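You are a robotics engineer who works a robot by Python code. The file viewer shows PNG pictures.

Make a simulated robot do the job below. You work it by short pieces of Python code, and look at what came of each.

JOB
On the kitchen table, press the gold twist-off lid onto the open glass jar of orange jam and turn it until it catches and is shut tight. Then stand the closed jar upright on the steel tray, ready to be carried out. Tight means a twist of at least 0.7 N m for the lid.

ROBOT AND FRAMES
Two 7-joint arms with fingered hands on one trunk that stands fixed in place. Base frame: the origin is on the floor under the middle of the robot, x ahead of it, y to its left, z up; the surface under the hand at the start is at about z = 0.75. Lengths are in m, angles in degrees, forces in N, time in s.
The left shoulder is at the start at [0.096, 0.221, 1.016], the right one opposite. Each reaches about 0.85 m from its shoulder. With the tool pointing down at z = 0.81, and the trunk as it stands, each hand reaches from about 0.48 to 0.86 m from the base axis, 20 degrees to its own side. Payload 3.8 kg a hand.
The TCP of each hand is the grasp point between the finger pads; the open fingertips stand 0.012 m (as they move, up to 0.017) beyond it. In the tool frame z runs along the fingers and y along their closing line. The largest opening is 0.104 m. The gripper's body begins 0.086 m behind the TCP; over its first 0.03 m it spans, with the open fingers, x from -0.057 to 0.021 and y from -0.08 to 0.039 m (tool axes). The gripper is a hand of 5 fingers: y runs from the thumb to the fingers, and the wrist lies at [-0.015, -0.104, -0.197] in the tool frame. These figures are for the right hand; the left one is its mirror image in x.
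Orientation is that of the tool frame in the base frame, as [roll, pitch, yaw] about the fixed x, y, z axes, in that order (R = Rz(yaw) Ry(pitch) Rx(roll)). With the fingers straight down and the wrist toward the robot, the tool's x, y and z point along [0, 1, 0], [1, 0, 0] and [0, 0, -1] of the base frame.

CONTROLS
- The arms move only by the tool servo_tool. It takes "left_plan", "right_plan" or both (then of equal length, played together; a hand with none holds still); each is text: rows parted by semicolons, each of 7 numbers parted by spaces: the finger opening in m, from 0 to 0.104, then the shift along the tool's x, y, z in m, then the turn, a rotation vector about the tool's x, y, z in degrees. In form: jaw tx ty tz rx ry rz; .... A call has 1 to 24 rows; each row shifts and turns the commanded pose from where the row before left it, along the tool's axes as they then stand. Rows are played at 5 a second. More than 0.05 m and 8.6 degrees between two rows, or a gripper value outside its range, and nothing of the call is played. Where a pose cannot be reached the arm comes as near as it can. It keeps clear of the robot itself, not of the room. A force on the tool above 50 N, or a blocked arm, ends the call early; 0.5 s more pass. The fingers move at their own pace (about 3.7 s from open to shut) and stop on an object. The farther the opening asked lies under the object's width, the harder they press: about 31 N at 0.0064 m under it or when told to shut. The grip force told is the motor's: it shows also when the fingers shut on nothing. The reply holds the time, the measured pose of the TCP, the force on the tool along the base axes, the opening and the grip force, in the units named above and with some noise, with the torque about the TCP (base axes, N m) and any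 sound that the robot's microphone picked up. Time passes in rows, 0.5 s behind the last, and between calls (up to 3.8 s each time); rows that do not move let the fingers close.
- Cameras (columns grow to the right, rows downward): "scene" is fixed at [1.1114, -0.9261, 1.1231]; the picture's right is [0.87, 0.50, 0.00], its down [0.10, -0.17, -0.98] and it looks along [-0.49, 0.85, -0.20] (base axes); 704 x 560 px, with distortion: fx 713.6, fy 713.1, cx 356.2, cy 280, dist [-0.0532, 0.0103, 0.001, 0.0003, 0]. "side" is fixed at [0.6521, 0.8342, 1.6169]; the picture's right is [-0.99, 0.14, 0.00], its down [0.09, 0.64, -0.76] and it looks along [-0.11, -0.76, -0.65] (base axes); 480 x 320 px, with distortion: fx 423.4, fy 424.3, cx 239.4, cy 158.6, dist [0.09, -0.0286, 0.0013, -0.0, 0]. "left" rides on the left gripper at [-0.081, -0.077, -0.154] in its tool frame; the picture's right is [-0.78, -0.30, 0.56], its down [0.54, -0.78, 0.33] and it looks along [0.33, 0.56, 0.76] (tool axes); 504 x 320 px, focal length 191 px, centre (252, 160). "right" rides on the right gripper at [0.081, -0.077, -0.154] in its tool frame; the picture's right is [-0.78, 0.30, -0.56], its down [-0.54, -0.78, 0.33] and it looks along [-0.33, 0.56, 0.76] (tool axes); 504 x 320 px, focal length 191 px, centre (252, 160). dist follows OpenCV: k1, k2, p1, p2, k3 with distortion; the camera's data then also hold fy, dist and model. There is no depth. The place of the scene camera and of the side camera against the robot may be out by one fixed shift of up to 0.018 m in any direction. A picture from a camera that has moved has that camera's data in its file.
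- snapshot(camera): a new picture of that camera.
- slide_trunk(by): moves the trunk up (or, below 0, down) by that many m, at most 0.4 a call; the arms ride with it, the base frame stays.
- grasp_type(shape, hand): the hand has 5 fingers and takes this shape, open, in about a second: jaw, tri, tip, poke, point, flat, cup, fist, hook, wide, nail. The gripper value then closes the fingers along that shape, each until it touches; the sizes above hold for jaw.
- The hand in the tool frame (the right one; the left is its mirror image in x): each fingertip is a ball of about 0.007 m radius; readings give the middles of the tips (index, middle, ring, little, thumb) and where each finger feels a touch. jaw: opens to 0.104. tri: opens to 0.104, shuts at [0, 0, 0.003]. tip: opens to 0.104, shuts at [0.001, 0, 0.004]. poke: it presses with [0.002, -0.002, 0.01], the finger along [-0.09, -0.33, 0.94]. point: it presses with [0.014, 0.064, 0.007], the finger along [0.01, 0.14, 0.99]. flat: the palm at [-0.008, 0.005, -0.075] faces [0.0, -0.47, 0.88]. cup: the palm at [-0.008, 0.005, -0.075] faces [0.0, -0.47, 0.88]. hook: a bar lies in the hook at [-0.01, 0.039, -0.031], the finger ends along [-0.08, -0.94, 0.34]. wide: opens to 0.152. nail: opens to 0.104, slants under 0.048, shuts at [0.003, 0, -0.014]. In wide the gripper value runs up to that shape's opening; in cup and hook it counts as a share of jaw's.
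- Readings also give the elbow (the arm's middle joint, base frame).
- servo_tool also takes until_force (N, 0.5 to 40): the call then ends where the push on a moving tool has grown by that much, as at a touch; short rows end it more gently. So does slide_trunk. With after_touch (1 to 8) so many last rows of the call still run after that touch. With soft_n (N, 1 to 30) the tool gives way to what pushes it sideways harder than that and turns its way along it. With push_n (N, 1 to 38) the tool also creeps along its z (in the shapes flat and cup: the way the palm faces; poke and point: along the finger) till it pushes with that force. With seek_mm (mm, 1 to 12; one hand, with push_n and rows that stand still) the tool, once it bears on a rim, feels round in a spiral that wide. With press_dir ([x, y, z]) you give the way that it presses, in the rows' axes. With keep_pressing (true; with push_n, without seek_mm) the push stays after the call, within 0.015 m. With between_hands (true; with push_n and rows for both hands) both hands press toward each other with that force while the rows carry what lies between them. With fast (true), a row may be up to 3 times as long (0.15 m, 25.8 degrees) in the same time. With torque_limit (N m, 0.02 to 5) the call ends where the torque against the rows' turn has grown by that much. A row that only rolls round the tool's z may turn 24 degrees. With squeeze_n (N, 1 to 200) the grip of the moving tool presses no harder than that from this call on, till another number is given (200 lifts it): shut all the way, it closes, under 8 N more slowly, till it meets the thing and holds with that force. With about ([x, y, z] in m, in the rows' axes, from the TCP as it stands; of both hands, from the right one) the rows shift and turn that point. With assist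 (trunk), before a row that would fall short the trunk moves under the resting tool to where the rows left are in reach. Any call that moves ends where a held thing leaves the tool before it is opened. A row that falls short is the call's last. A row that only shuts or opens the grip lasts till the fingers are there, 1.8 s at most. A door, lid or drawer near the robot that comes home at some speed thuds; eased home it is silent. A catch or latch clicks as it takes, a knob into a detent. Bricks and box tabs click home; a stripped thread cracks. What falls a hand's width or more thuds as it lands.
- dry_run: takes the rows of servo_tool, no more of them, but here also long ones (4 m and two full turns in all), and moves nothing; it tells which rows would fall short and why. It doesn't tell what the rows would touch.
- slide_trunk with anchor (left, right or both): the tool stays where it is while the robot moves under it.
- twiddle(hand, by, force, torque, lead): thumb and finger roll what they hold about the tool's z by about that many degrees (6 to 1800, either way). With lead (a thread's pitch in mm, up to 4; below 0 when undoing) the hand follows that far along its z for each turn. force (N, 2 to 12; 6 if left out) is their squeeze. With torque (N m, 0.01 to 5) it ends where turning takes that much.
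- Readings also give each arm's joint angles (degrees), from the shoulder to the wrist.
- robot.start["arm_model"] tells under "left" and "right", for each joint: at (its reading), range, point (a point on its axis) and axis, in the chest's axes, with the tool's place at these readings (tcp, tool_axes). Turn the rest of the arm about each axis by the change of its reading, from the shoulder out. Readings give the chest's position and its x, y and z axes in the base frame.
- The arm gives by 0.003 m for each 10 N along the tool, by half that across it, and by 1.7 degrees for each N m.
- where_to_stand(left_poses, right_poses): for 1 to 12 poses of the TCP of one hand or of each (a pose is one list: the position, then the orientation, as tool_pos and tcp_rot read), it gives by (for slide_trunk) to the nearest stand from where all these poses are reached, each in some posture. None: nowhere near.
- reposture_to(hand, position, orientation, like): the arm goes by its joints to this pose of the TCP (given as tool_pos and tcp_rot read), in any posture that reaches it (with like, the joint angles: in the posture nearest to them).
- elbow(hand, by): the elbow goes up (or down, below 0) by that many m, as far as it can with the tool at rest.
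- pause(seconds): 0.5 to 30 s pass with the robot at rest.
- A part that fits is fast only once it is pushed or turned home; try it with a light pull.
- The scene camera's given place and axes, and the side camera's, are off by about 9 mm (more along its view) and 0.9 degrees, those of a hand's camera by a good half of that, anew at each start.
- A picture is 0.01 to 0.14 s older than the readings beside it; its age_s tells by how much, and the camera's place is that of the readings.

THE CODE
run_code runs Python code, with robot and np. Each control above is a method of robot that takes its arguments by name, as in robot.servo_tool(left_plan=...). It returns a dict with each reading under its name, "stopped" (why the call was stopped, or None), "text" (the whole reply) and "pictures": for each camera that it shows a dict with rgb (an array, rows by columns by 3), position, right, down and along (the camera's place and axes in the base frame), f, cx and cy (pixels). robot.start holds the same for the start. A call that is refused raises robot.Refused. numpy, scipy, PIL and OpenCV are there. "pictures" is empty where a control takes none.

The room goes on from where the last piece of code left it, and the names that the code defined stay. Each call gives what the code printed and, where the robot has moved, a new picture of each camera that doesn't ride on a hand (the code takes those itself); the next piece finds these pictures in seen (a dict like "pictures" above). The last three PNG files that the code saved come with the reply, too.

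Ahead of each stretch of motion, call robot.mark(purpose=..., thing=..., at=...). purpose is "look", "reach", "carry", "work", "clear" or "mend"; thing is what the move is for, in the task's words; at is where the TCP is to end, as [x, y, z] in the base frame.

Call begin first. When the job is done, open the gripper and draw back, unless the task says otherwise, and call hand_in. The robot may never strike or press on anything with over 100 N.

Request:
begin()

```text
The code runs in /workdir/runs/start0.
t: 0.0
left_tool_pos: [0.4918, 0.2384, 0.9705]
left_tcp_rot: [-180.0, 0.0, 90.0]
left_wrist_force: [0.3, 0.2, -0.4]
left_wrist_torque: [-0.01, -0.02, 0.02]
left_gripper_width: 0.1039
left_gripper_force: 0.0
left_shape: jaw
left_fingertips: [[-0.0053, 0.0572, 0.0029], [0.0111, 0.0591, 0.0036], [0.0277, 0.0603, -0.0004], [0.0431, 0.057, -0.0192], [-0.0007, -0.0594, 0.0019]]
left_joint angles: [71.3, 50.0, -16.6, 127.3, 60.1, -115.1, 42.4]
left_elbow: [0.2703, 0.4403, 0.9241]
right_tool_pos: [0.479, -0.1338, 0.9981]
right_tcp_rot: [-180.0, 0.0, 89.8]
right_wrist_force: [-0.4, 0.4, 0.0]
right_wrist_torque: [0.0, -0.02, 0.01]
right_gripper_width: 0.1038
right_gripper_force: 0.1
right_shape: jaw
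right_fingertips: [[0.0062, 0.0582, 0.0032], [-0.0112, 0.0583, 0.0044], [-0.0275, 0.0586, -0.0006], [-0.0429, 0.0568, -0.0186], [-0.0003, -0.0587, 0.0017]]
right_joint angles: [97.6, 43.1, -44.0, 125.3, 66.9, -115.2, 63.3]
right_elbow: [0.325, -0.405, 0.9985]
trunk travel left (down, up): [-0.112, 0.345]
chest position: [0.059, -0.001, 1.0282]
chest axes: [[0.9526, -0.0004, -0.3044], [0.0004, 1.0, 0.0], [0.3044, -0.0001, 0.9526]]
at 0 s; pictures: scene, side
```

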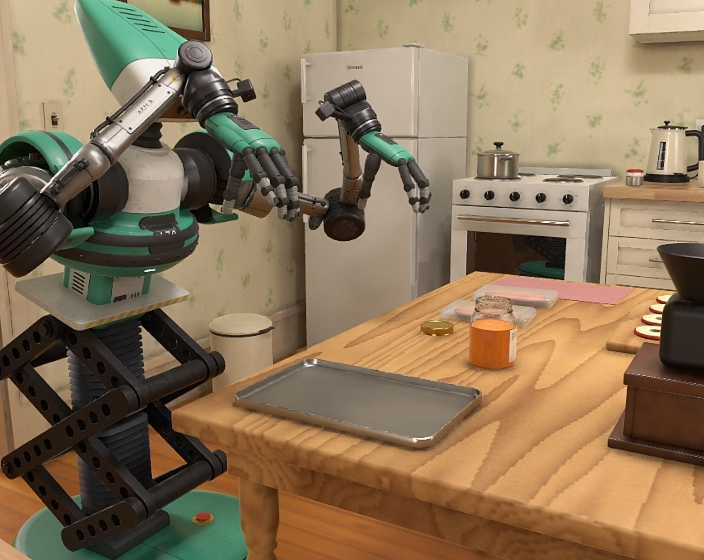

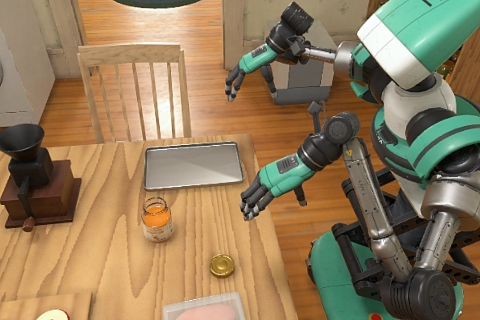

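```python
import numpy as np, cv2, json
from PIL import Image
print(robot.start.keys())
print(robot.start['arm_model'])
P={}
for c in ['scene','side','left','right']:
    r=robot.snapshot(camera=c)
    p=r['pictures'][c]; P[c]=p
    print(c,{k:v for k,v in p.items() if k!='rgb'})
def up(a,s): return cv2.resize(a,None,fx=s,fy=s,interpolation=cv2.INTER_CUBIC)
Image.fromarray(up(P['scene']['rgb'][260:400,390:570],6)).save('a.png')
Image.fromarray(up(P['side']['rgb'][130:300,110:270],6)).save('b.png')
Image.fromarray(up(np.vstack([P['left']['rgb'],P['right']['rgb']]),2)).save('c.png')
```

```text
dict_keys(['stopped', 'text', 't', 'left_tool_pos', 'left_tcp_rot', 'left_wrist_force', 'left_wrist_torque', 'left_gripper_width', 'left_gripper_force', 'left_shape', 'left_fingertips', 'left_joint angles', 'left_elbow', 'right_tool_pos', 'right_tcp_rot', 'right_wrist_force', 'right_wrist_torque', 'right_gripper_width', 'right_gripper_force', 'right_shape', 'right_fingertips', 'right_joint angles', 'right_elbow', 'trunk travel left (down, up)', 'chest position', 'chest axes', 'pictures', 'arm_model'])
{'left': {'at': [71.33, 49.96, -16.64, 127.29, 60.09, -115.11, 42.37], 'range': [[-66.0, 170.0], [-23.0, 147.0], [-147.0, 147.0], [2.0, 144.0], [-164.0, 164.0], [-115.0, 115.0], [-172.0, 172.0]], 'point': [[0.0396, 0.1521, 0.0002], [0.0396, 0.2211, 0.0002], [0.093, 0.2881, -0.0178], [0.2328, 0.4392, -0.0351], [0.2605, 0.3899, 0.0581], [0.2694, 0.2537, 0.2345], [0.3143, 0.2537, 0.2027]], 'axis': [[0.0, -1.0, 0.0], [0.3199, 0.0, 0.9475], [-0.6095, -0.7656, 0.2058], [0.6035, -0.6163, -0.5059], [-0.0399, 0.6104, -0.7911], [-0.3895, -0.7386, -0.5503], [-0.8163, 0.0001, 0.5776]], 'slides': [False, False, False, False, False, False, False], 'tcp': [0.4289, 0.2387, 0.0784], 'tool_axes': [[0.0003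, 1.0, 0.0002], [0.9526, -0.0003, 0.3043], [0.3043, 0.0001, -0.9526]]}, 'right': {'at': [97.58, 43.07, -44.04, 125.27, 66.9, -115.17, 63.34], 'range': [[-66.0, 170.0], [-23.0, 147.0], [-147.0, 147.0], [2.0, 144.0], [-164.0, 164.0], [-115.0, 115.0], [-172.0, 172.0]], 'point': [[0.0396, -0.1521, 0.0002], [0.0396, -0.2211, 0.0002], [0.103, -0.281, 0.0086], [0.2621, -0.4055, 0.0513], [0.2743, -0.3285, 0.1275], [0.2495, -0.1481, 0.2562], [0.2943, -0.1481, 0.2244]], 'axis': [[0.0, -1.0, 0.0], [0.1323, 0.0, -0.9912], [0.7241, -0.6829, 0.0966], [-0.5786, -0.5252, 0.6241], [-0.1115, 0.8089, 0.5773], [0.5161, -0.4493, 0.7292], [0.816, -0.0007, -0.578]], 'slides': [False, False, False, False, False, False, False], 'tcp': [0.4089, -0.1332, 0.1001], 'tool_axes': [[0.0009, 1.0, 0.0001], [0.9527, -0.0009, 0.3039], [0.3039, -0.0002, -0.9527]]}}
scene {'position': array([ 1.1114, -0.9261,  1.1231]), 'right': array([0.8654, 0.501 , 0.    ]), 'down': array([ 0.0995, -0.1718, -0.9801]), 'along': array([-0.4911,  0.8482, -0.1985]), 'f': 713.6, 'cx': 356.2, 'cy': 280.0, 'fy': 713.1, 'dist': array([-0.0532,  0.0103,  0.001 ,  0.0003,  0.    ]), 'model': 'radial', 'age_s': 0.056}
side {'position': array([0.6521, 0.8342, 1.6169]), 'right': array([-0.9901,  0.1403,  0.    ]), 'down': array([ 0.0907,  0.6399, -0.7631]), 'along': array([-0.1071, -0.7555, -0.6463]), 'f': 423.4, 'cx': 239.4, 'cy': 158.6, 'fy': 424.3, 'dist': array([ 0.09  , -0.0286,  0.0013, -0.    ,  0.    ]), 'model': 'radial', 'age_s': 0.05}
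left {'position': array([0.4141, 0.1563, 1.1244]), 'right': array([-0.2973, -0.7757, -0.5567]), 'down': array([-0.7768,  0.5356, -0.3314]), 'along': array([ 0.5552,  0.3338, -0.7617]), 'f': 190.8, 'cx': 252.0, 'cy': 160.0, 'age_s': 0.042}
right {'position': array([ 0.4029, -0.0519,  1.1535]), 'right': array([ 0.2958, -0.7755,  0.5578]), 'down': array([-0.7776, -0.5346, -0.331 ]), 'along': array([ 0.5548, -0.3358, -0.7611]), 'f': 190.8, 'cx': 252.0, 'cy': 160.0, 'age_s': 0.037}
at 0 s; pictures: a.png, b.png, c.png
```

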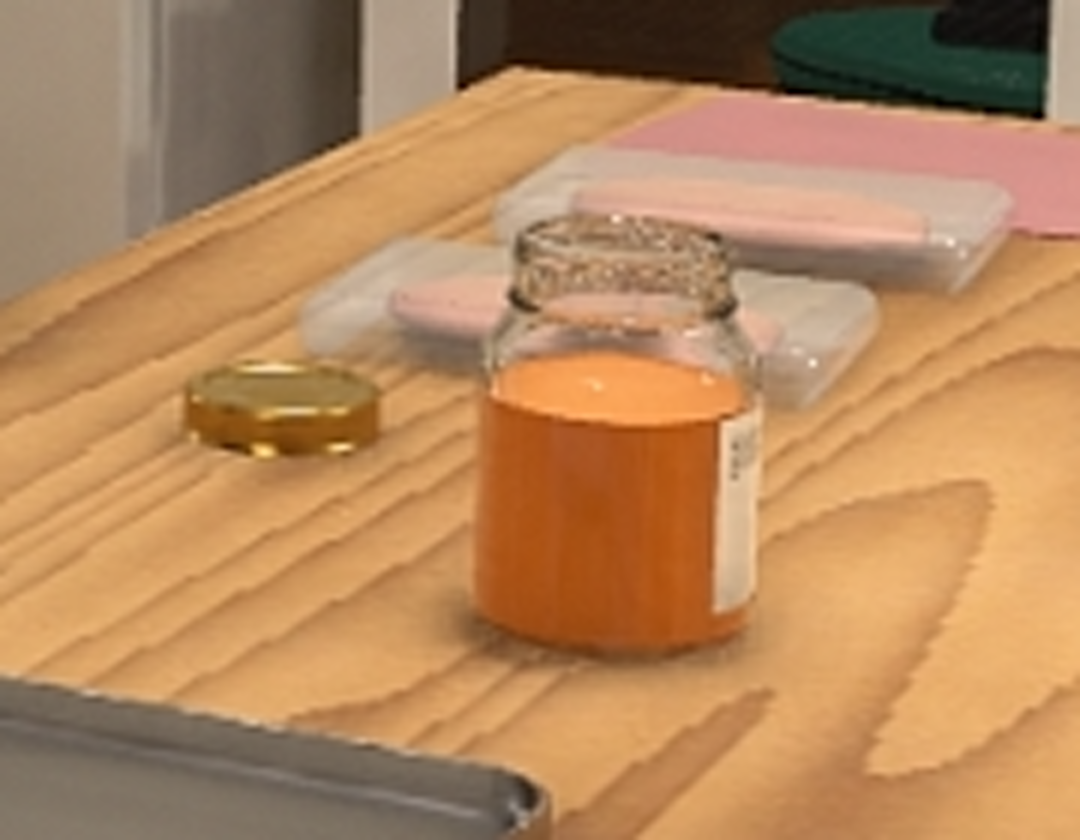

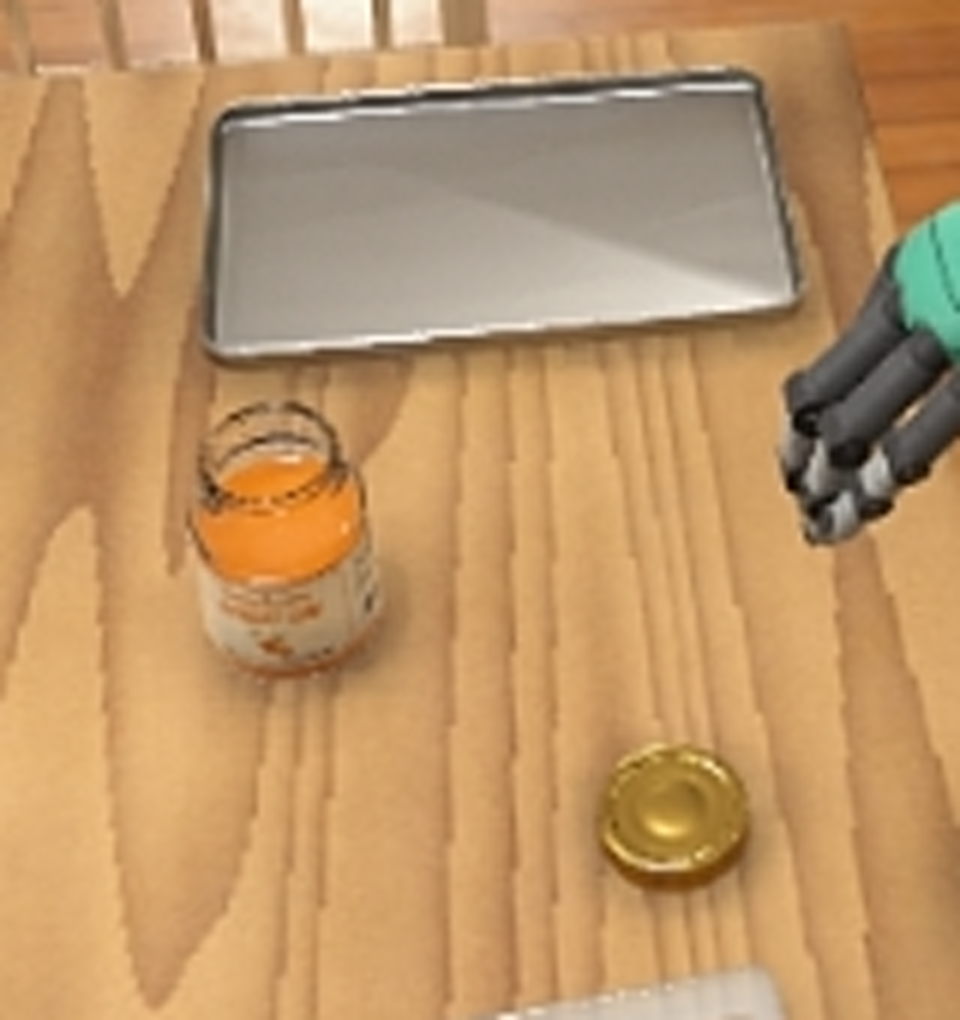

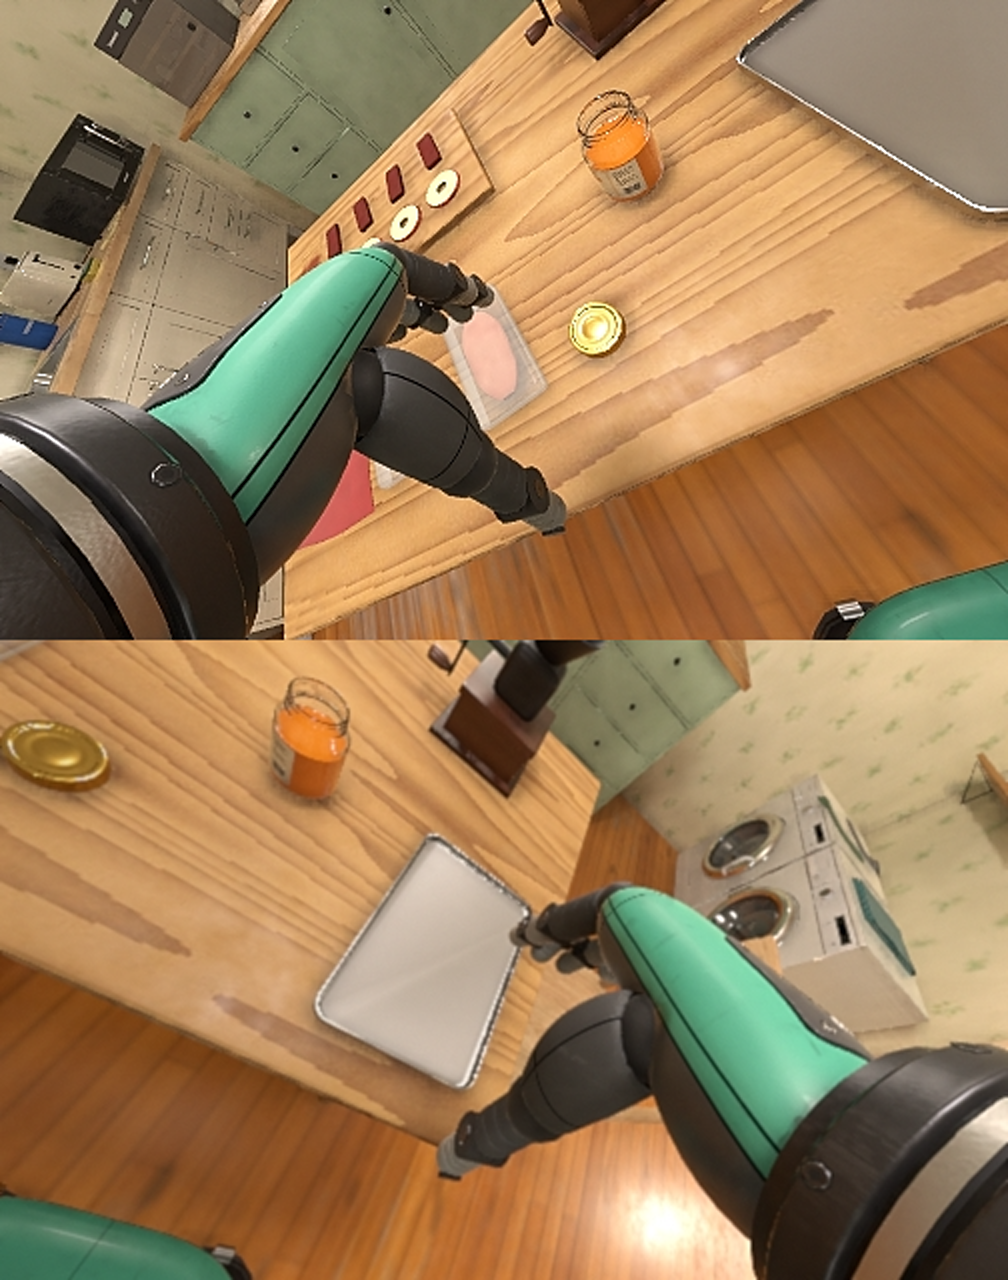

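```python
from scipy.spatial.transform import Rotation as Rot
from scipy.optimize import least_squares
def Kof(p): return np.array([[p['f'],0,p['cx']],[0,p.get('fy',p['f']),p['cy']],[0,0,1.]])
def Rof(p): return np.array([p['right'],p['down'],p['along']],float)
def proj(p,X):
    X=np.atleast_2d(np.array(X,float)); Xc=(X-p['position'])@Rof(p).T
    uv,_=cv2.projectPoints(Xc.reshape(-1,1,3),np.zeros(3),np.zeros(3),Kof(p),np.array(p.get('dist',np.zeros(5)),float))
    return uv.reshape(-1,2)
def ray(p,uv):
    n=cv2.undistortPoints(np.array(uv,float).reshape(1,1,2),Kof(p),np.array(p.get('dist',np.zeros(5)),float)).ravel()
    d=Rof(p).T@np.array([n[0],n[1],1]); return d/np.linalg.norm(d)
def onz(p,uv,z):
    d=ray(p,uv); o=np.array(p['position']); return o+d*(z-o[2])/d[2]
def tri(obs):
    A=np.zeros((3,3));b=np.zeros(3)
    for p,uv in obs:
        d=ray(p,uv);M=np.eye(3)-np.outer(d,d);A+=M;b+=M@p['position']
    X=np.linalg.solve(A,b)
    return X,[np.round(proj(p,X)[0]-uv,1) for p,uv in obs]
def crop(p,x0,y0,x1,y1,s,pts=None,name=None):
    im=up(np.ascontiguousarray(p['rgb'][y0:y1,x0:x1]),s)
    if pts is not None:
        for u,v in pts:
            cv2.circle(im,(int(round((u-x0+.5)*s-.5)),int(round((v-y0+.5)*s-.5))),1,(0,0,255),-1)
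    if name: Image.fromarray(im).save(name)
    return im
def z2(x,y,x0,y0,s): return np.array([x0+(x+.5)/s-.5,y0+(y+.5)/s-.5])
lid=[(P['scene'],z2(283,388,390,260,6)),(P['side'],z2(675,808,110,130,6)),(P['left'],z2(596,327,0,0,2)),(P['right'],z2(55,750-640,0,0,2))]
print(tri(lid)); print(tri(lid[2:]))
for p,uv in lid: print(onz(p,uv,0.765))
top=[(P['scene'],z2(622,238,390,260,6)),(P['side'],z2(271,452,110,130,6)),(P['left'],z2(606,113,0,0,2)),(P['right'],z2(318,700-640,0,0,2))]
print(tri(top)); print(tri(top[2:]))
crop(P['left'],270,35,350,190,7,name='a.png');crop(P['right'],0,10,190,90,6,name='b.png')
```

```text
(array([0.60402026, 0.22267933, 0.77631912]), [array([-5.3,  6.5]), array([ 1.2, -1.8]), array([-4.1, -1.6]), array([-1.8, -5.8])])
(array([0.5989618 , 0.21782965, 0.77139043]), [array([-0.1, -0.2]), array([-0.2,  0.2])])
[0.5767914  0.30849895 0.765     ]
[0.60678848 0.21915625 0.765     ]
[0.60188567 0.21890799 0.765     ]
[0.60266136 0.22246865 0.765     ]
(array([0.75112756, 0.09905982, 0.8640769 ]), [array([-6.1,  7.9]), array([1.7, 0.4]), array([-4.3, -3.7]), array([ 0.9, -4.2])])
(array([0.74409743, 0.09643401, 0.85851952]), [array([-0.5, -0.7]), array([-0.4,  0.8])])
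at 0 s; pictures: a.png, b.png
```

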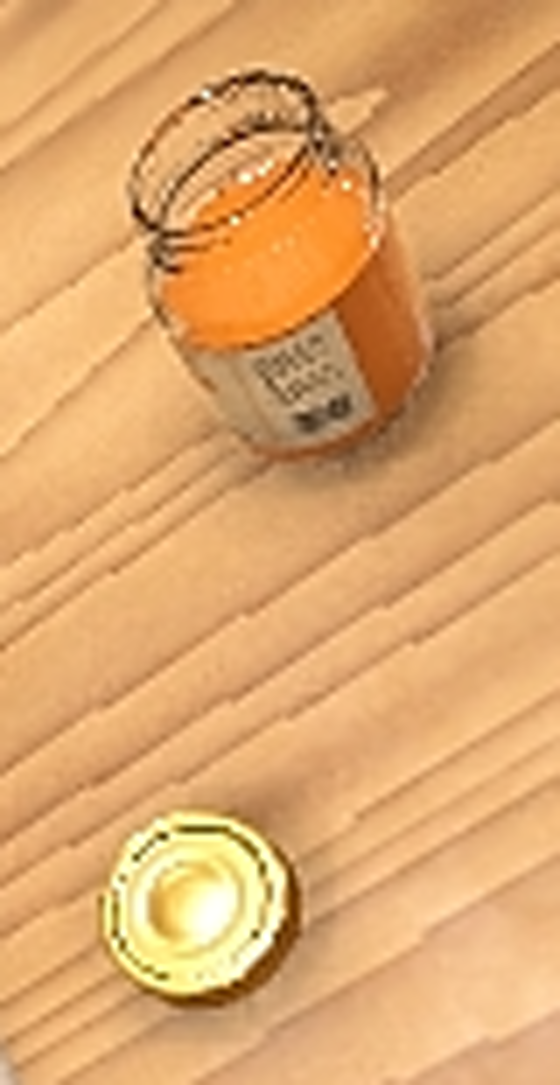

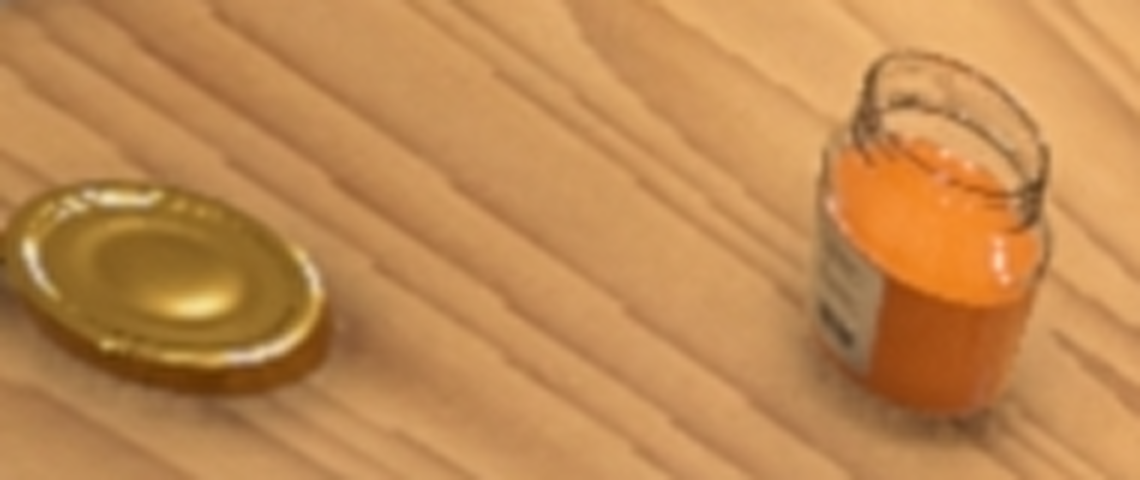

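```python
AM=robot.start['arm_model']
def chest(r): 
    return np.array(r['chest position']),np.array(r['chest axes']).T
def fk(side,q,r=None):
    m=AM[side]; R=np.eye(3); t=np.zeros(3); pts=[]
    for i in range(7):
        a=np.array(m['axis'][i]);a/=np.linalg.norm(a);p=np.array(m['point'][i])
        pts.append(R@p+t)
        Ri=Rot.from_rotvec(a*np.radians(q[i]-m['at'][i])).as_matrix()
        t=t+R@(p-Ri@p); R=R@Ri
    cp,cR=chest(r or robot.start)
    return cp+cR@(R@np.array(m['tcp'])+t), cR@R@np.array(m['tool_axes']).T, [cp+cR@p for p in pts]
def RE(e): return Rot.from_euler('xyz',e,degrees=True).as_matrix()
def ER(R): return Rot.from_matrix(R).as_euler('xyz',degrees=True)
def Rdown(yaw): return RE([180,0,yaw])
def Rside(az,tilt):
    a,t=np.radians([az,tilt]); d=np.array([np.cos(a),np.sin(a),0]);u=np.array([0,0,1.])
    z=np.cos(t)*d-np.sin(t)*u; x=np.sin(t)*d+np.cos(t)*u
    return np.array([x,np.cross(z,x),z]).T
print(fk('left',robot.start['left_joint angles'])[:2])
for yaw in range(-10,200,10):
    r=robot.where_to_stand(left_poses=[[0.745,0.096,0.862,180,0,yaw]])
    print(yaw,r['text'][:200])
for az in (45,60,75,90,105):
    r=robot.where_to_stand(right_poses=[[0.745,0.096,0.80,*ER(Rside(az,22))]])
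    print(az,r['text'][:200])
for xy in [(215,110),(755,70),(805,300),(210,360)]:
    print(onz(P['side'],z2(*xy,110,130,6),0.77))
for xy in [(432,833),(533,908),(468,1090),(313,1012)]:
    print(onz(P['right'],z2(xy[0],xy[1]-640,0,0,2),0.77))
```

```text
(array([0.49149566, 0.23775301, 0.97235023]), array([[-1.83517118e-04,  1.00007578e+00,  4.57331879e-05],
       [ 1.00000010e+00,  2.18683712e-04, -2.57960129e-04],
       [-2.32245861e-04,  4.57099119e-05, -1.00007566e+00]]))
-10 by: None
0 by: None
10 by: None
20 by: None
30 by: -0.1
40 by: -0.1
50 by: -0.1
60 by: -0.1
70 by: -0.1
80 by: -0.1
90 by: -0.1
100 by: -0.1
110 by: -0.1
120 by: -0.1
130 by: -0.1
140 by: -0.1
150 by: None
160 by: None
170 by: None
180 by: None
190 by: None
45 by: -0.1
60 by: -0.1
75 by: -0.1
90 by: -0.1
105 by: -0.1
[ 0.79990887 -0.24966871  0.77      ]
[ 0.51235651 -0.24386071  0.77      ]
[ 0.51245886 -0.06024937  0.77      ]
[ 0.79704745 -0.05931817  0.77      ]
[ 0.78737833 -0.05688985  0.77      ]
[ 0.79207437 -0.23409989  0.77      ]
[ 0.51157148 -0.23523118  0.77      ]
[ 0.50936852 -0.05853226  0.77      ]
at 0 s; pictures: scene, side
```

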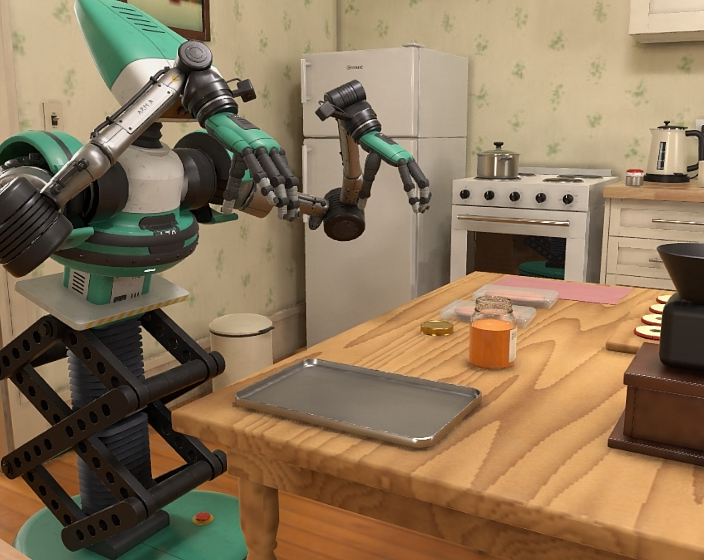

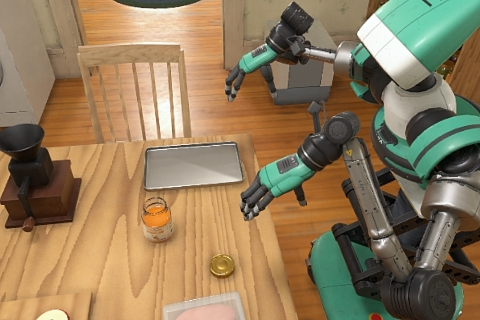

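```python
def tips(r,side):
    R=RE(r[side+'_tcp_rot']);p=np.array(r[side+'_tool_pos'])
    return p+np.array(r[side+'_fingertips'])@R.T
r0=robot.start
T=np.vstack([tips(r0,'left'),tips(r0,'right'),P['left']['position'],P['right']['position'],fk('left',r0['left_joint angles'])[2][5],fk('right',r0['right_joint angles'])[2][5]])
crop(P['scene'],160,30,450,240,4,proj(P['scene'],T),'a.png')
crop(P['side'],210,0,380,230,5,proj(P['side'],T),'b.png')
```

```text
at 0 s; pictures: a.png, b.png
```

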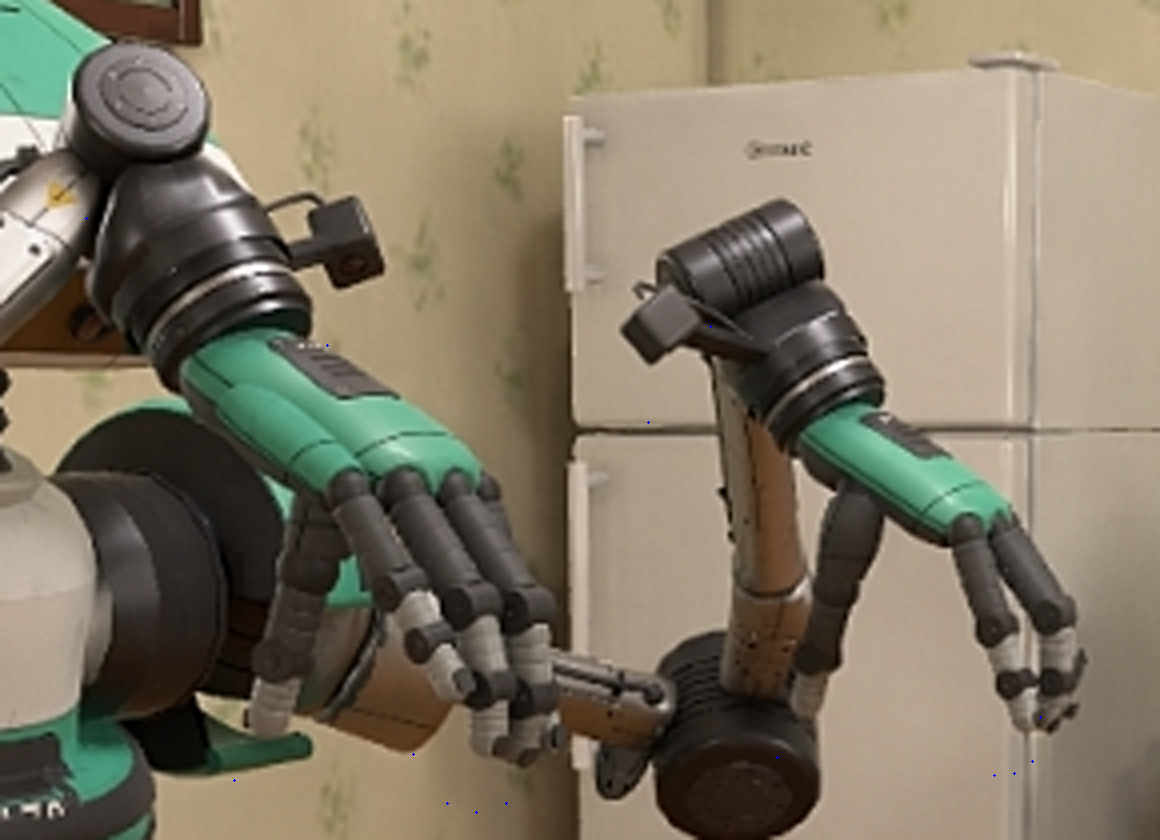

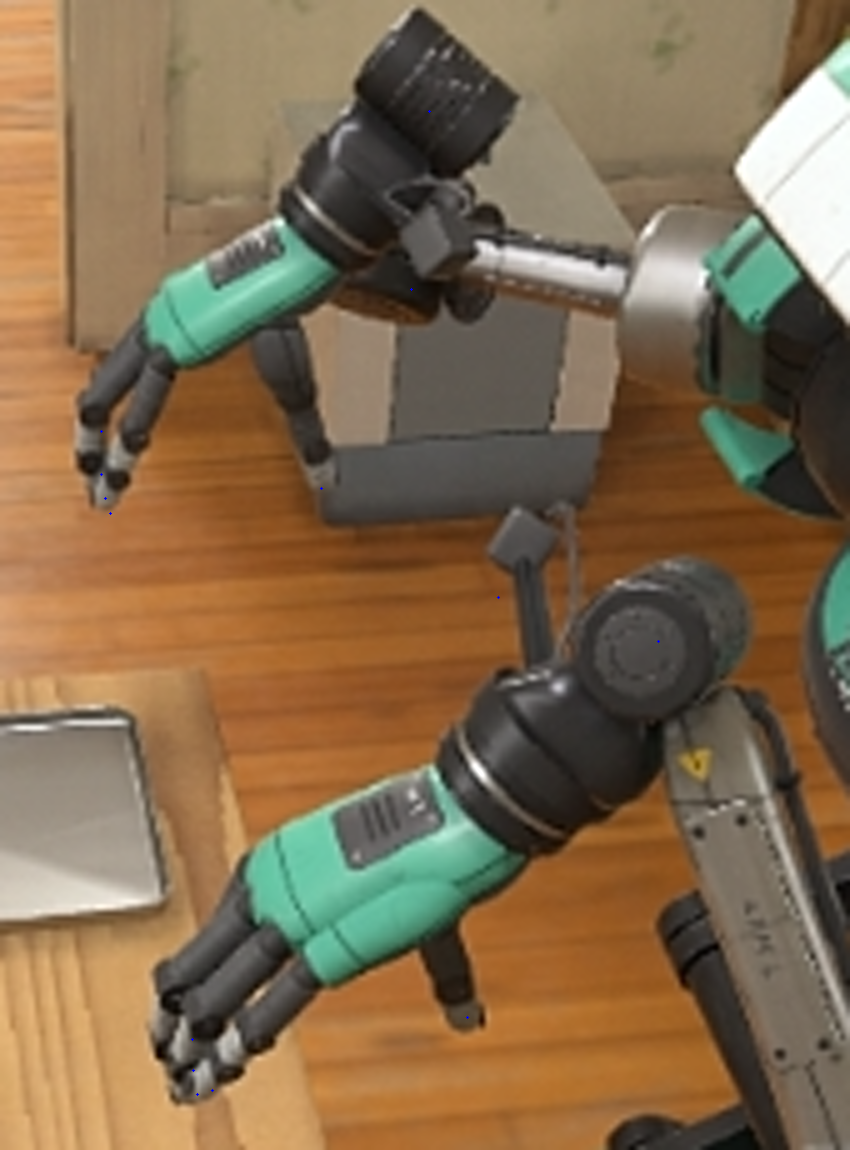

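```python
def pose(r,side): return np.array(r[side+'_tool_pos']),RE(r[side+'_tcp_rot'])
def rows_from(p0,R0,seq):
    out=[];p,R=p0,R0
    for j,p1,R1 in seq:
        d=R.T@(np.array(p1)-p); rv=np.degrees(Rot.from_matrix(R.T@R1).as_rotvec())
        out.append('%.4f %.5f %.5f %.5f %.3f %.3f %.3f'%(j,*d,*rv)); p,R=np.array(p1),R1
    return '; '.join(out)
J=np.array([0.745,0.096]);L=np.array([0.600,0.218])
for y0 in (120,140):
    seq=[(0.08,[*L,0.85],Rdown(90)),(0.08,[*L,0.772],Rdown(90)),(0.08,[*L,0.89],Rdown(90)),(0.08,[*J,0.89],Rdown(y0))]+[(0.08,[*J,0.862],Rdown(y)) for y in range(y0,0,-10)]
    print(robot.dry_run(left_plan=rows_from(*pose(r0,'left'),seq))['text'])
for az in (45,60,75,90):
    R=Rside(az,22)
    seq=[(0.1,np.array([*J,0.80])-0.1*R[:,2],R),(0.1,[*J,0.80],R),(0.1,[*J,0.85],R),(0.1,[0.65,-0.15,0.85],Rside(50,22)),(0.1,[0.65,-0.15,0.80],Rside(50,22))]
    print(az,robot.dry_run(right_plan=rows_from(*pose(r0,'right'),seq))['text'])
print(robot.where_to_stand(left_poses=[[0.6,0.218,0.772,180,0,90]])['text'])
```

```text
left hand would fall short: row 16 (row 16: the arm is stretched; short by 0.003 m and 11.0 degrees; the last pose is in reach with the trunk moved by -0.1 m; with assist the robot looks for a place from which the rows are in reach)
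left fingertips at the last pose, as now bent (base frame): [[0.748, 0.038, 0.86], [0.765, 0.04, 0.859], [0.782, 0.042, 0.863], [0.796, 0.048, 0.882], [0.734, 0.154, 0.861]]
left hand would fall short: row 18 (row 18: the arm is stretched; short by 0.002 m and 12.0 degrees; the last pose is in reach with the trunk moved by -0.1 m; with assist the robot looks for a place from which the rows are in reach)
left fingertips at the last pose, as now bent (base frame): [[0.748, 0.038, 0.86], [0.765, 0.04, 0.859], [0.782, 0.042, 0.863], [0.796, 0.048, 0.882], [0.734, 0.154, 0.861]]
45 every row is in reach
right fingertips at the last pose, as now bent (base frame): [[0.697, -0.182, 0.805], [0.694, -0.187, 0.789], [0.688, -0.195, 0.775], [0.672, -0.211, 0.768], [0.605, -0.11, 0.8]]
60 every row is in reach
right fingertips at the last pose, as now bent (base frame): [[0.697, -0.182, 0.805], [0.694, -0.187, 0.789], [0.688, -0.195, 0.775], [0.671, -0.211, 0.768], [0.605, -0.11, 0.8]]
75 every row is in reach
right fingertips at the last pose, as now bent (base frame): [[0.697, -0.182, 0.805], [0.694, -0.187, 0.789], [0.688, -0.195, 0.775], [0.672, -0.211, 0.768], [0.605, -0.11, 0.8]]
90 every row is in reach
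right fingertips at the last pose, as now bent (base frame): [[0.697, -0.182, 0.805], [0.694, -0.187, 0.789], [0.688, -0.195, 0.775], [0.672, -0.211, 0.768], [0.605, -0.11, 0.8]]
by: 0.0
at 0 s; pictures: scene, side
```

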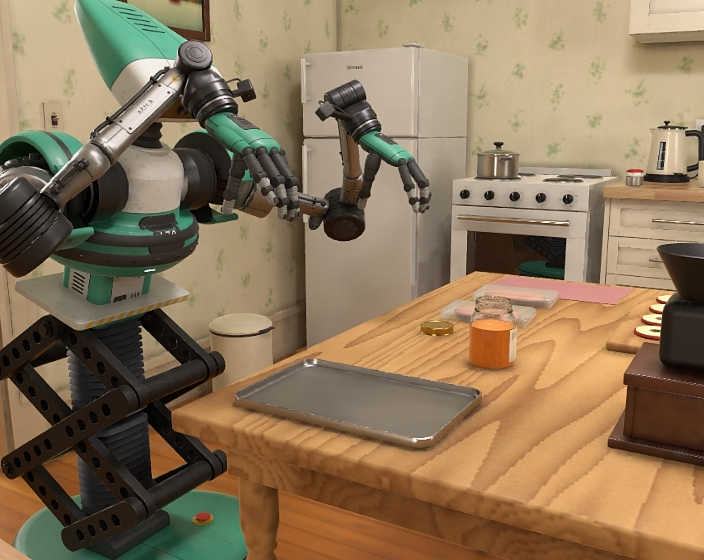

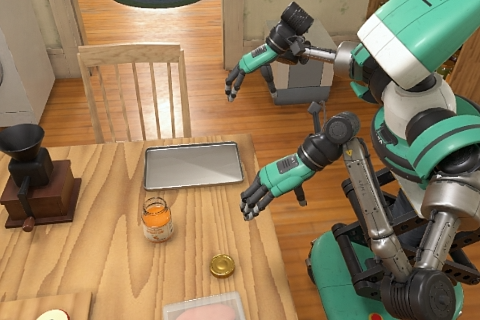

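```python
def ik(side,p,R,q0,r=None):
    rg=np.array(AM[side]['range'])
    def f(q):
        a,B,_=fk(side,q,r)
        return np.r_[(a-p)*1000,np.degrees(Rot.from_matrix(R.T@B).as_rotvec())*3,(q-q0)*0.01]
    s=least_squares(f,np.clip(q0,rg[:,0]+.1,rg[:,1]-.1),bounds=(rg[:,0],rg[:,1]))
    return s.x,np.linalg.norm(s.fun[:6])
q=np.array(r0['left_joint angles'])
for y in [90,120,150,170,160,140,120,100,80,60,40,30,20,10]:
    q,e=ik('left',np.array([*J,0.865]),Rdown(y),q); print(y,np.round(q),round(e,1))
R=Rside(70,22)
for y0 in (140,150,160,170):
    seq=[(0.08,[*L,0.85],Rdown(90)),(0.08,[*L,0.772],Rdown(90)),(0.08,[*L,0.89],Rdown(90)),(0.06,[*J,0.89],Rdown(y0))]+[(0.06,[*J,0.865],Rdown(y)) for y in range(y0,20,-10)]
    seqr=[(0.1,np.array([*J,0.80])-0.1*R[:,2],R)]+[(0.07,[*J,0.80],R)]*(len(seq)-1)
    print(y0,robot.dry_run(left_plan=rows_from(*pose(r0,'left'),seq),right_plan=rows_from(*pose(r0,'right'),seqr))['text'])
```

```text
90 [ 89.  13. -45.  64.  32. -83.  32.] 0.0
120 [ 93.   6. -49.  56.  19. -94.  59.] 0.0
150 [105. -11. -51.  21.  14. -97.  81.] 0.0
170 [107. -16. -38.  11.   2. -99.  97.] 20.5
160 [107. -16. -37.  11.  -0. -96.  88.] 9.3
140 [112. -18. -36.   2.   2. -85.  70.] 10.7
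120 [112. -16. -34.   2.   8. -78.  49.] 28.0
100 [113. -13. -30.   2.  16. -73.  25.] 38.6
80 [113.  -9. -24.   2.  26. -70.  -1.] 39.9
60 [112.  -5. -18.   2.  35. -71. -27.] 31.6
40 [111.  -3. -13.   2.  41. -75. -50.] 15.8
30 [111.  -2. -12.   2.  43. -77. -60.] 6.0
20 [106.  -1. -11.  11.  45. -83. -66.] 3.5
10 [106.  -1. -10.  11.  46. -86. -75.] 14.5
140 every row is in reach
left fingertips at the last pose, as now bent (base frame): [[0.768, 0.043, 0.863], [0.783, 0.051, 0.862], [0.798, 0.058, 0.866], [0.81, 0.068, 0.885], [0.715, 0.147, 0.865]]
right fingertips at the last pose, as now bent (base frame): [[0.8, 0.082, 0.805], [0.799, 0.077, 0.789], [0.796, 0.067, 0.775], [0.786, 0.046, 0.768], [0.689, 0.119, 0.8]]
150 every row is in reach
left fingertips at the last pose, as now bent (base frame): [[0.768, 0.043, 0.863], [0.783, 0.051, 0.862], [0.798, 0.058, 0.866], [0.81, 0.068, 0.885], [0.715, 0.147, 0.865]]
right fingertips at the last pose, as now bent (base frame): [[0.8, 0.082, 0.805], [0.799, 0.077, 0.789], [0.796, 0.067, 0.775], [0.786, 0.046, 0.768], [0.689, 0.119, 0.8]]
160 left hand would fall short: row 4, 5, 6 (row 4: the arm is stretched; short by 0.011 m and 4.0 degrees; another posture of the arm reaches the last pose; with assist the robot looks for a place from which the rows are in reach)
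left fingertips at the last pose, as now bent (base frame): [[0.768, 0.043, 0.863], [0.783, 0.051, 0.862], [0.798, 0.058, 0.866], [0.81, 0.068, 0.885], [0.715, 0.147, 0.865]]
right fingertips at the last pose, as now bent (base frame): [[0.8, 0.082, 0.805], [0.799, 0.077, 0.789], [0.796, 0.067, 0.775], [0.786, 0.046, 0.768], [0.689, 0.119, 0.8]]
170 left hand would fall short: row 4, 5, 6, 7 (row 4: the arm is stretched; short by 0.021 m and 9.0 degrees; another posture of the arm reaches the last pose; with assist the robot looks for a place from which the rows are in reach)
left fingertips at the last pose, as now bent (base frame): [[0.768, 0.043, 0.863], [0.783, 0.051, 0.862], [0.798, 0.058, 0.866], [0.81, 0.068, 0.885], [0.715, 0.147, 0.865]]
right fingertips at the last pose, as now bent (base frame): [[0.8, 0.082, 0.805], [0.799, 0.077, 0.789], [0.796, 0.067, 0.775], [0.786, 0.046, 0.768], [0.689, 0.119, 0.8]]
at 0 s; pictures: scene, side
```

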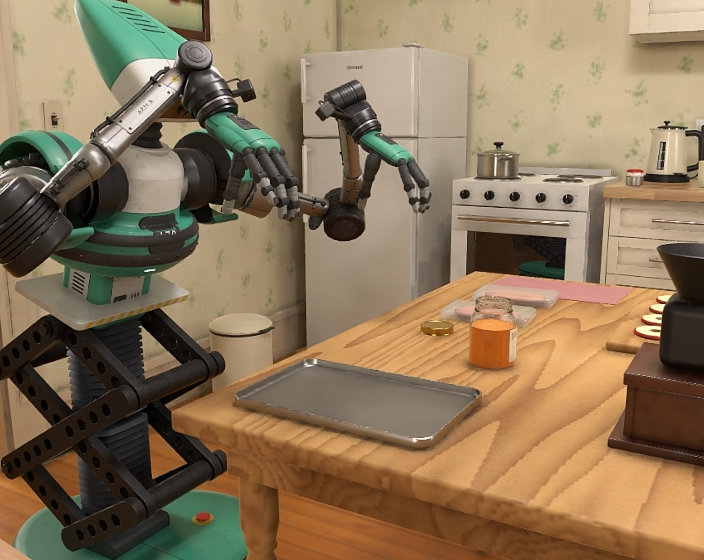

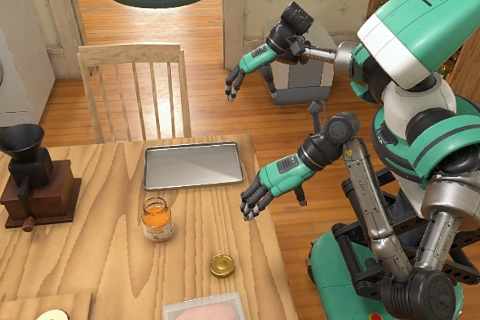

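```python
robot.mark(purpose='reach',thing='gold twist-off lid',at=[0.600,0.218,0.772])
r=robot.grasp_type(shape='tri',hand='left'); print(r['text'])
```

```text
t: 0.9
left_tool_pos: [0.4916, 0.2386, 0.9705]
left_tcp_rot: [-180.0, 0.0, 90.0]
left_wrist_force: [-0.5, 0.0, 0.2]
left_wrist_torque: [-0.01, -0.02, 0.0]
left_gripper_width: 0.1024
left_gripper_force: 0.0
left_shape: tri
left_fingertips: [[-0.0077, 0.0575, 0.0032], [0.0086, 0.0587, 0.0038], [0.0246, -0.0077, -0.0494], [0.0357, -0.0095, -0.0549], [-0.0007, -0.0594, 0.0019]]
left_joint angles: [71.3, 50.0, -16.6, 127.3, 60.1, -115.1, 42.4]
left_elbow: [0.2703, 0.4403, 0.9241]
right_tool_pos: [0.479, -0.1337, 0.9982]
right_tcp_rot: [-180.0, 0.0, 89.8]
right_wrist_force: [0.4, 0.0, 0.0]
right_wrist_torque: [0.0, -0.01, -0.03]
right_gripper_width: 0.1038
right_gripper_force: 0.1
right_shape: jaw
right_fingertips: [[0.0062, 0.0582, 0.0032], [-0.0112, 0.0583, 0.0044], [-0.0275, 0.0586, -0.0006], [-0.0429, 0.0568, -0.0186], [-0.0003, -0.0587, 0.0017]]
right_joint angles: [97.6, 43.1, -44.0, 125.3, 66.9, -115.2, 63.3]
right_elbow: [0.325, -0.405, 0.9985]
trunk travel left (down, up): [-0.112, 0.345]
chest position: [0.059, -0.001, 1.0282]
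chest axes: [[0.9526, 0.0, -0.3043], [0.0, 1.0, 0.0], [0.3043, 0.0, 0.9526]]
at 1 s; pictures: scene, side
```

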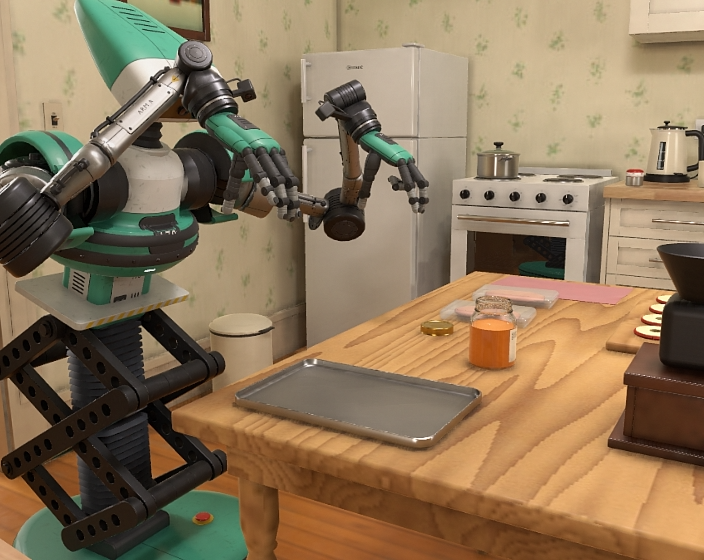

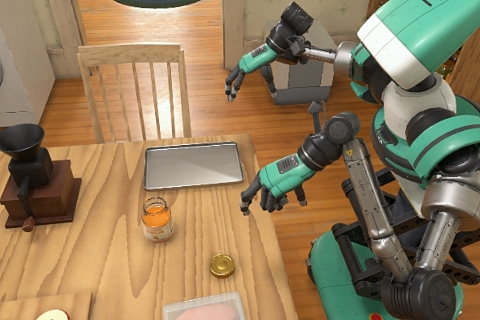

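```python
from scipy.spatial.transform import Slerp
def ease(n): return 0.5-0.5*np.cos(np.pi*np.arange(1,n+1)/n)
def bez(pts,s):
    pts=[np.array(p,float) for p in pts]
    while len(pts)>1: pts=[(1-s)*a+s*b for a,b in zip(pts[:-1],pts[1:])]
    return pts[0]
def path(pts,R0,R1,j0,j1,n):
    sl=Slerp([0,1],Rot.from_matrix([R0,R1]))
    return [(j1 if j0 is None else j0+(j1-j0)*s,bez(pts,s),sl(min(s,1)).as_matrix()) for s in ease(n)]
SH=[('start',r0,P)]
def snap(tag,cams=('scene','side','left','right')):
    d={}
    for c in cams:
        rr=robot.snapshot(camera=c); d[c]=rr['pictures'][c]
    SH.append((tag,r,d)); return d
def show(r,*sides):
    print('t',r['t'],'stopped',r['stopped'])
    for l in r['text'].split('\n'):
        if any(l.startswith(s) for s in sides) or not l.startswith(('left_','right_','t:','chest axes','trunk')): print(l)
pl,Rl=pose(r,'left');pr,Rr=pose(r,'right')
RG=Rside(70,18)
preR=np.array([*J,0.812])-0.10*RG[:,2]
sl=path([pl,[0.59,0.22,0.93],[*L,0.835]],Rl,Rdown(110),None,0.084,15)
sr=path([pr,[0.62,-0.12,0.90],preR],Rr,RG,None,0.104,15)
lp,rp=rows_from(pl,Rl,sl),rows_from(pr,Rr,sr)
d=robot.dry_run(left_plan=lp,right_plan=rp);print(d['text'])
if 'every row is in reach' in d['text']:
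    robot.mark(purpose='reach',thing='gold twist-off lid (left hand) and glass jar of orange jam (right hand)',at=[*L,0.835])
    r=robot.servo_tool(left_plan=lp,right_plan=rp);show(r,'left','right')
    CL=sl[-1];CR=sr[-1]
    D=snap('pre')
    Image.fromarray(up(np.vstack([D['left']['rgb'],D['right']['rgb']]),2)).save('c.png')
```

```text
every row is in reach
left fingertips at the last pose, as now bent (base frame): [[0.657, 0.23, 0.834], [0.652, 0.247, 0.833], [0.583, 0.239, 0.887], [0.579, 0.249, 0.893], [0.544, 0.198, 0.835]]
right fingertips at the last pose, as now bent (base frame): [[0.768, -0.007, 0.848], [0.768, -0.012, 0.832], [0.764, -0.02, 0.817], [0.755, -0.041, 0.808], [0.657, 0.03, 0.843]]
t 4.3 stopped None
left_tool_pos: [0.602, 0.2176, 0.836]
left_tcp_rot: [-179.8, -0.1, 110.0]
left_wrist_force: [0.4, 0.4, 0.2]
left_wrist_torque: [-0.01, 0.01, 0.01]
left_gripper_width: 0.0847
left_gripper_force: 0.0
left_shape: tri
left_fingertips: [[-0.0091, 0.0494, 0.0033], [0.0088, 0.0493, 0.0039], [0.0245, -0.0071, -0.0548], [0.0374, -0.0077, -0.0621], [0.0003, -0.0501, 0.0029]]
left_joint angles: [74.3, 46.8, -47.4, 110.5, 38.6, -98.0, 62.2]
left_elbow: [0.2876, 0.4196, 0.9148]
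right_tool_pos: [0.7135, 0.0076, 0.8425]
right_tcp_rot: [179.8, -71.8, 70.6]
right_wrist_force: [0.1, 0.2, 0.1]
right_wrist_torque: [-0.02, -0.01, -0.02]
right_gripper_width: 0.1039
right_gripper_force: 0.1
right_shape: jaw
right_fingertips: [[0.0062, 0.0582, 0.0032], [-0.0112, 0.0583, 0.0044], [-0.0275, 0.0586, -0.0006], [-0.0429, 0.0568, -0.0186], [-0.0003, -0.0587, 0.0017]]
right_joint angles: [59.1, 26.4, -44.1, 90.8, 29.7, -30.4, 95.4]
right_elbow: [0.29, -0.3294, 0.8284]
left joints allow a turn about the tool's z of: [200.0, -130.0]
right joints allow a turn about the tool's z of: [130.0, -110.0]
chest position: [0.0589, -0.0009, 1.0286]
at 4 s; pictures: scene, side, c.png
```

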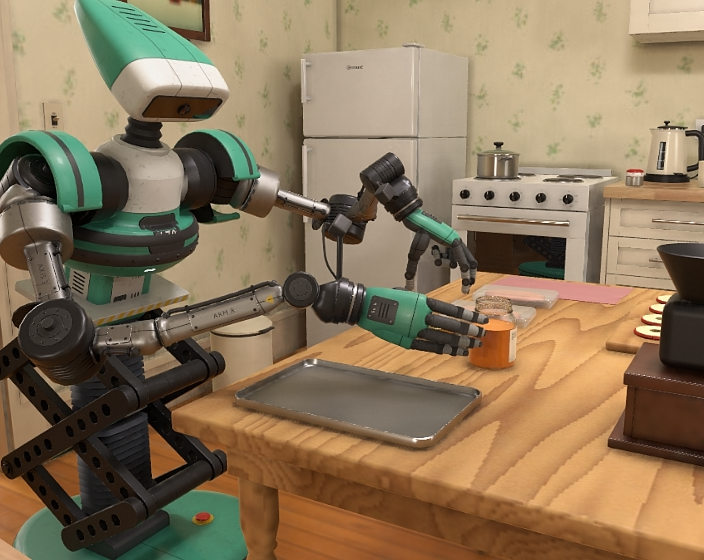

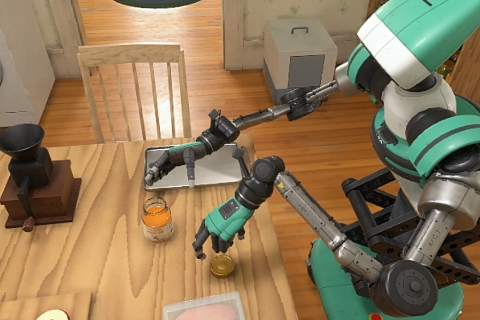

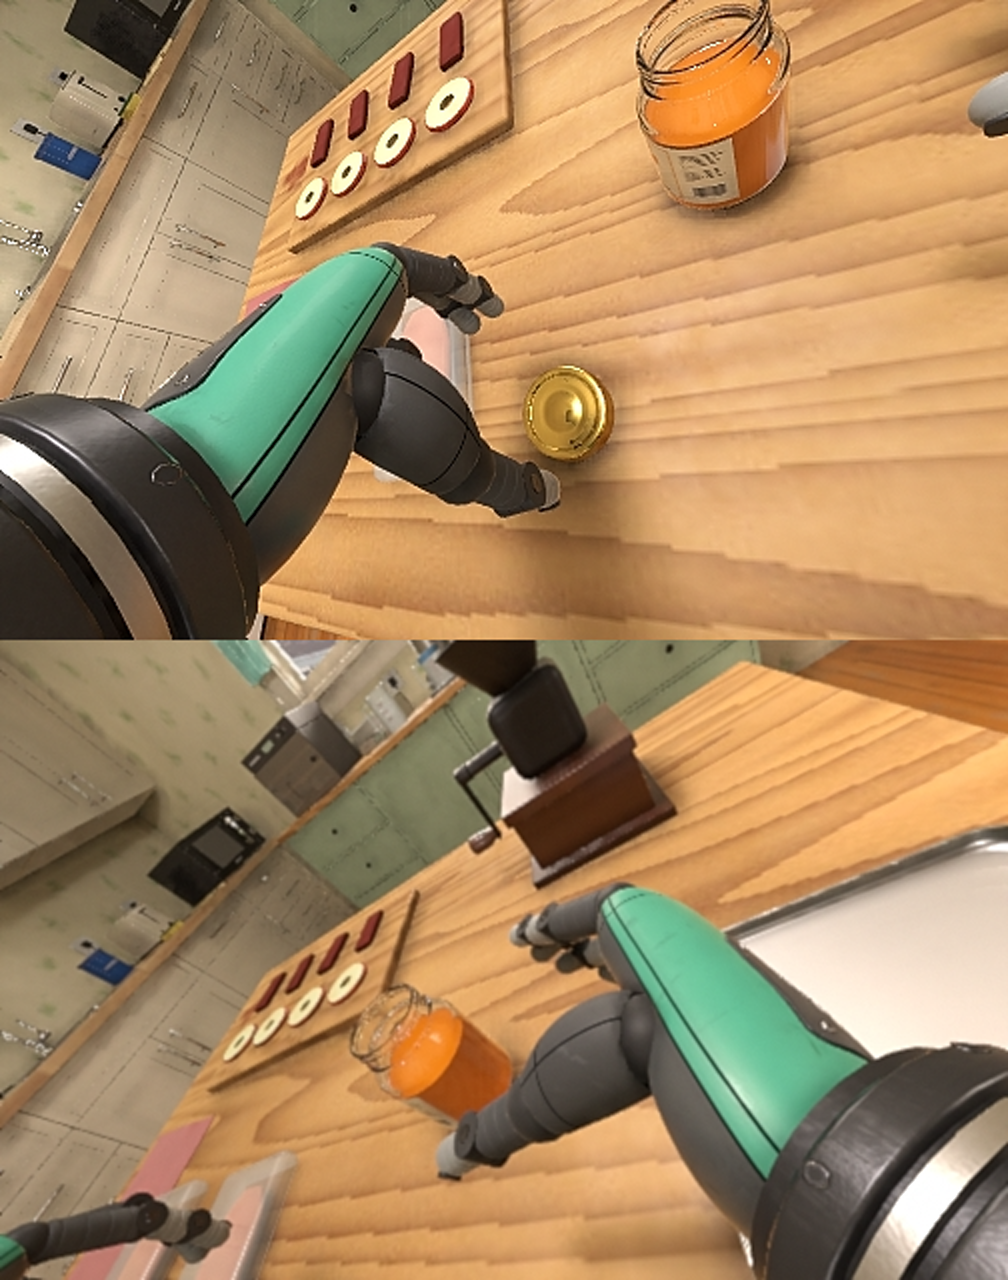

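```python
def circ(c,rad,n=48,R=np.eye(3)):
    a=np.linspace(0,2*np.pi,n,endpoint=False); return np.array(c)+np.c_[rad*np.cos(a),rad*np.sin(a),0*a]@R.T
def ball(p,c,rad=0.007):
    d=np.array(c)-p['position'];d/=np.linalg.norm(d);u=np.cross(d,[0,0.3,1.]);u/=np.linalg.norm(u)
    return circ(c,rad,20,np.array([u,np.cross(d,u),d]).T)
T=np.vstack([tips(r,'left')[[0,1,4]],tips(r,'right')])
M=np.vstack([circ([*L,0.768],0.03),circ([*L,0.755],0.03),circ([*J,0.858],0.0275),circ([*J,0.758],0.0365)])
p=D['left'];crop(p,210,120,330,270,7,proj(p,np.vstack([M]+[ball(p,t) for t in T])),'a.png')
crop(p,300,0,504,120,5,proj(p,np.vstack([M]+[ball(p,t) for t in T])),'b.png')
p=D['right'];crop(p,80,120,310,320,5,proj(p,np.vstack([M]+[ball(p,t) for t in T])),'c.png')
```

```text
at 4 s; pictures: a.png, b.png, c.png
```

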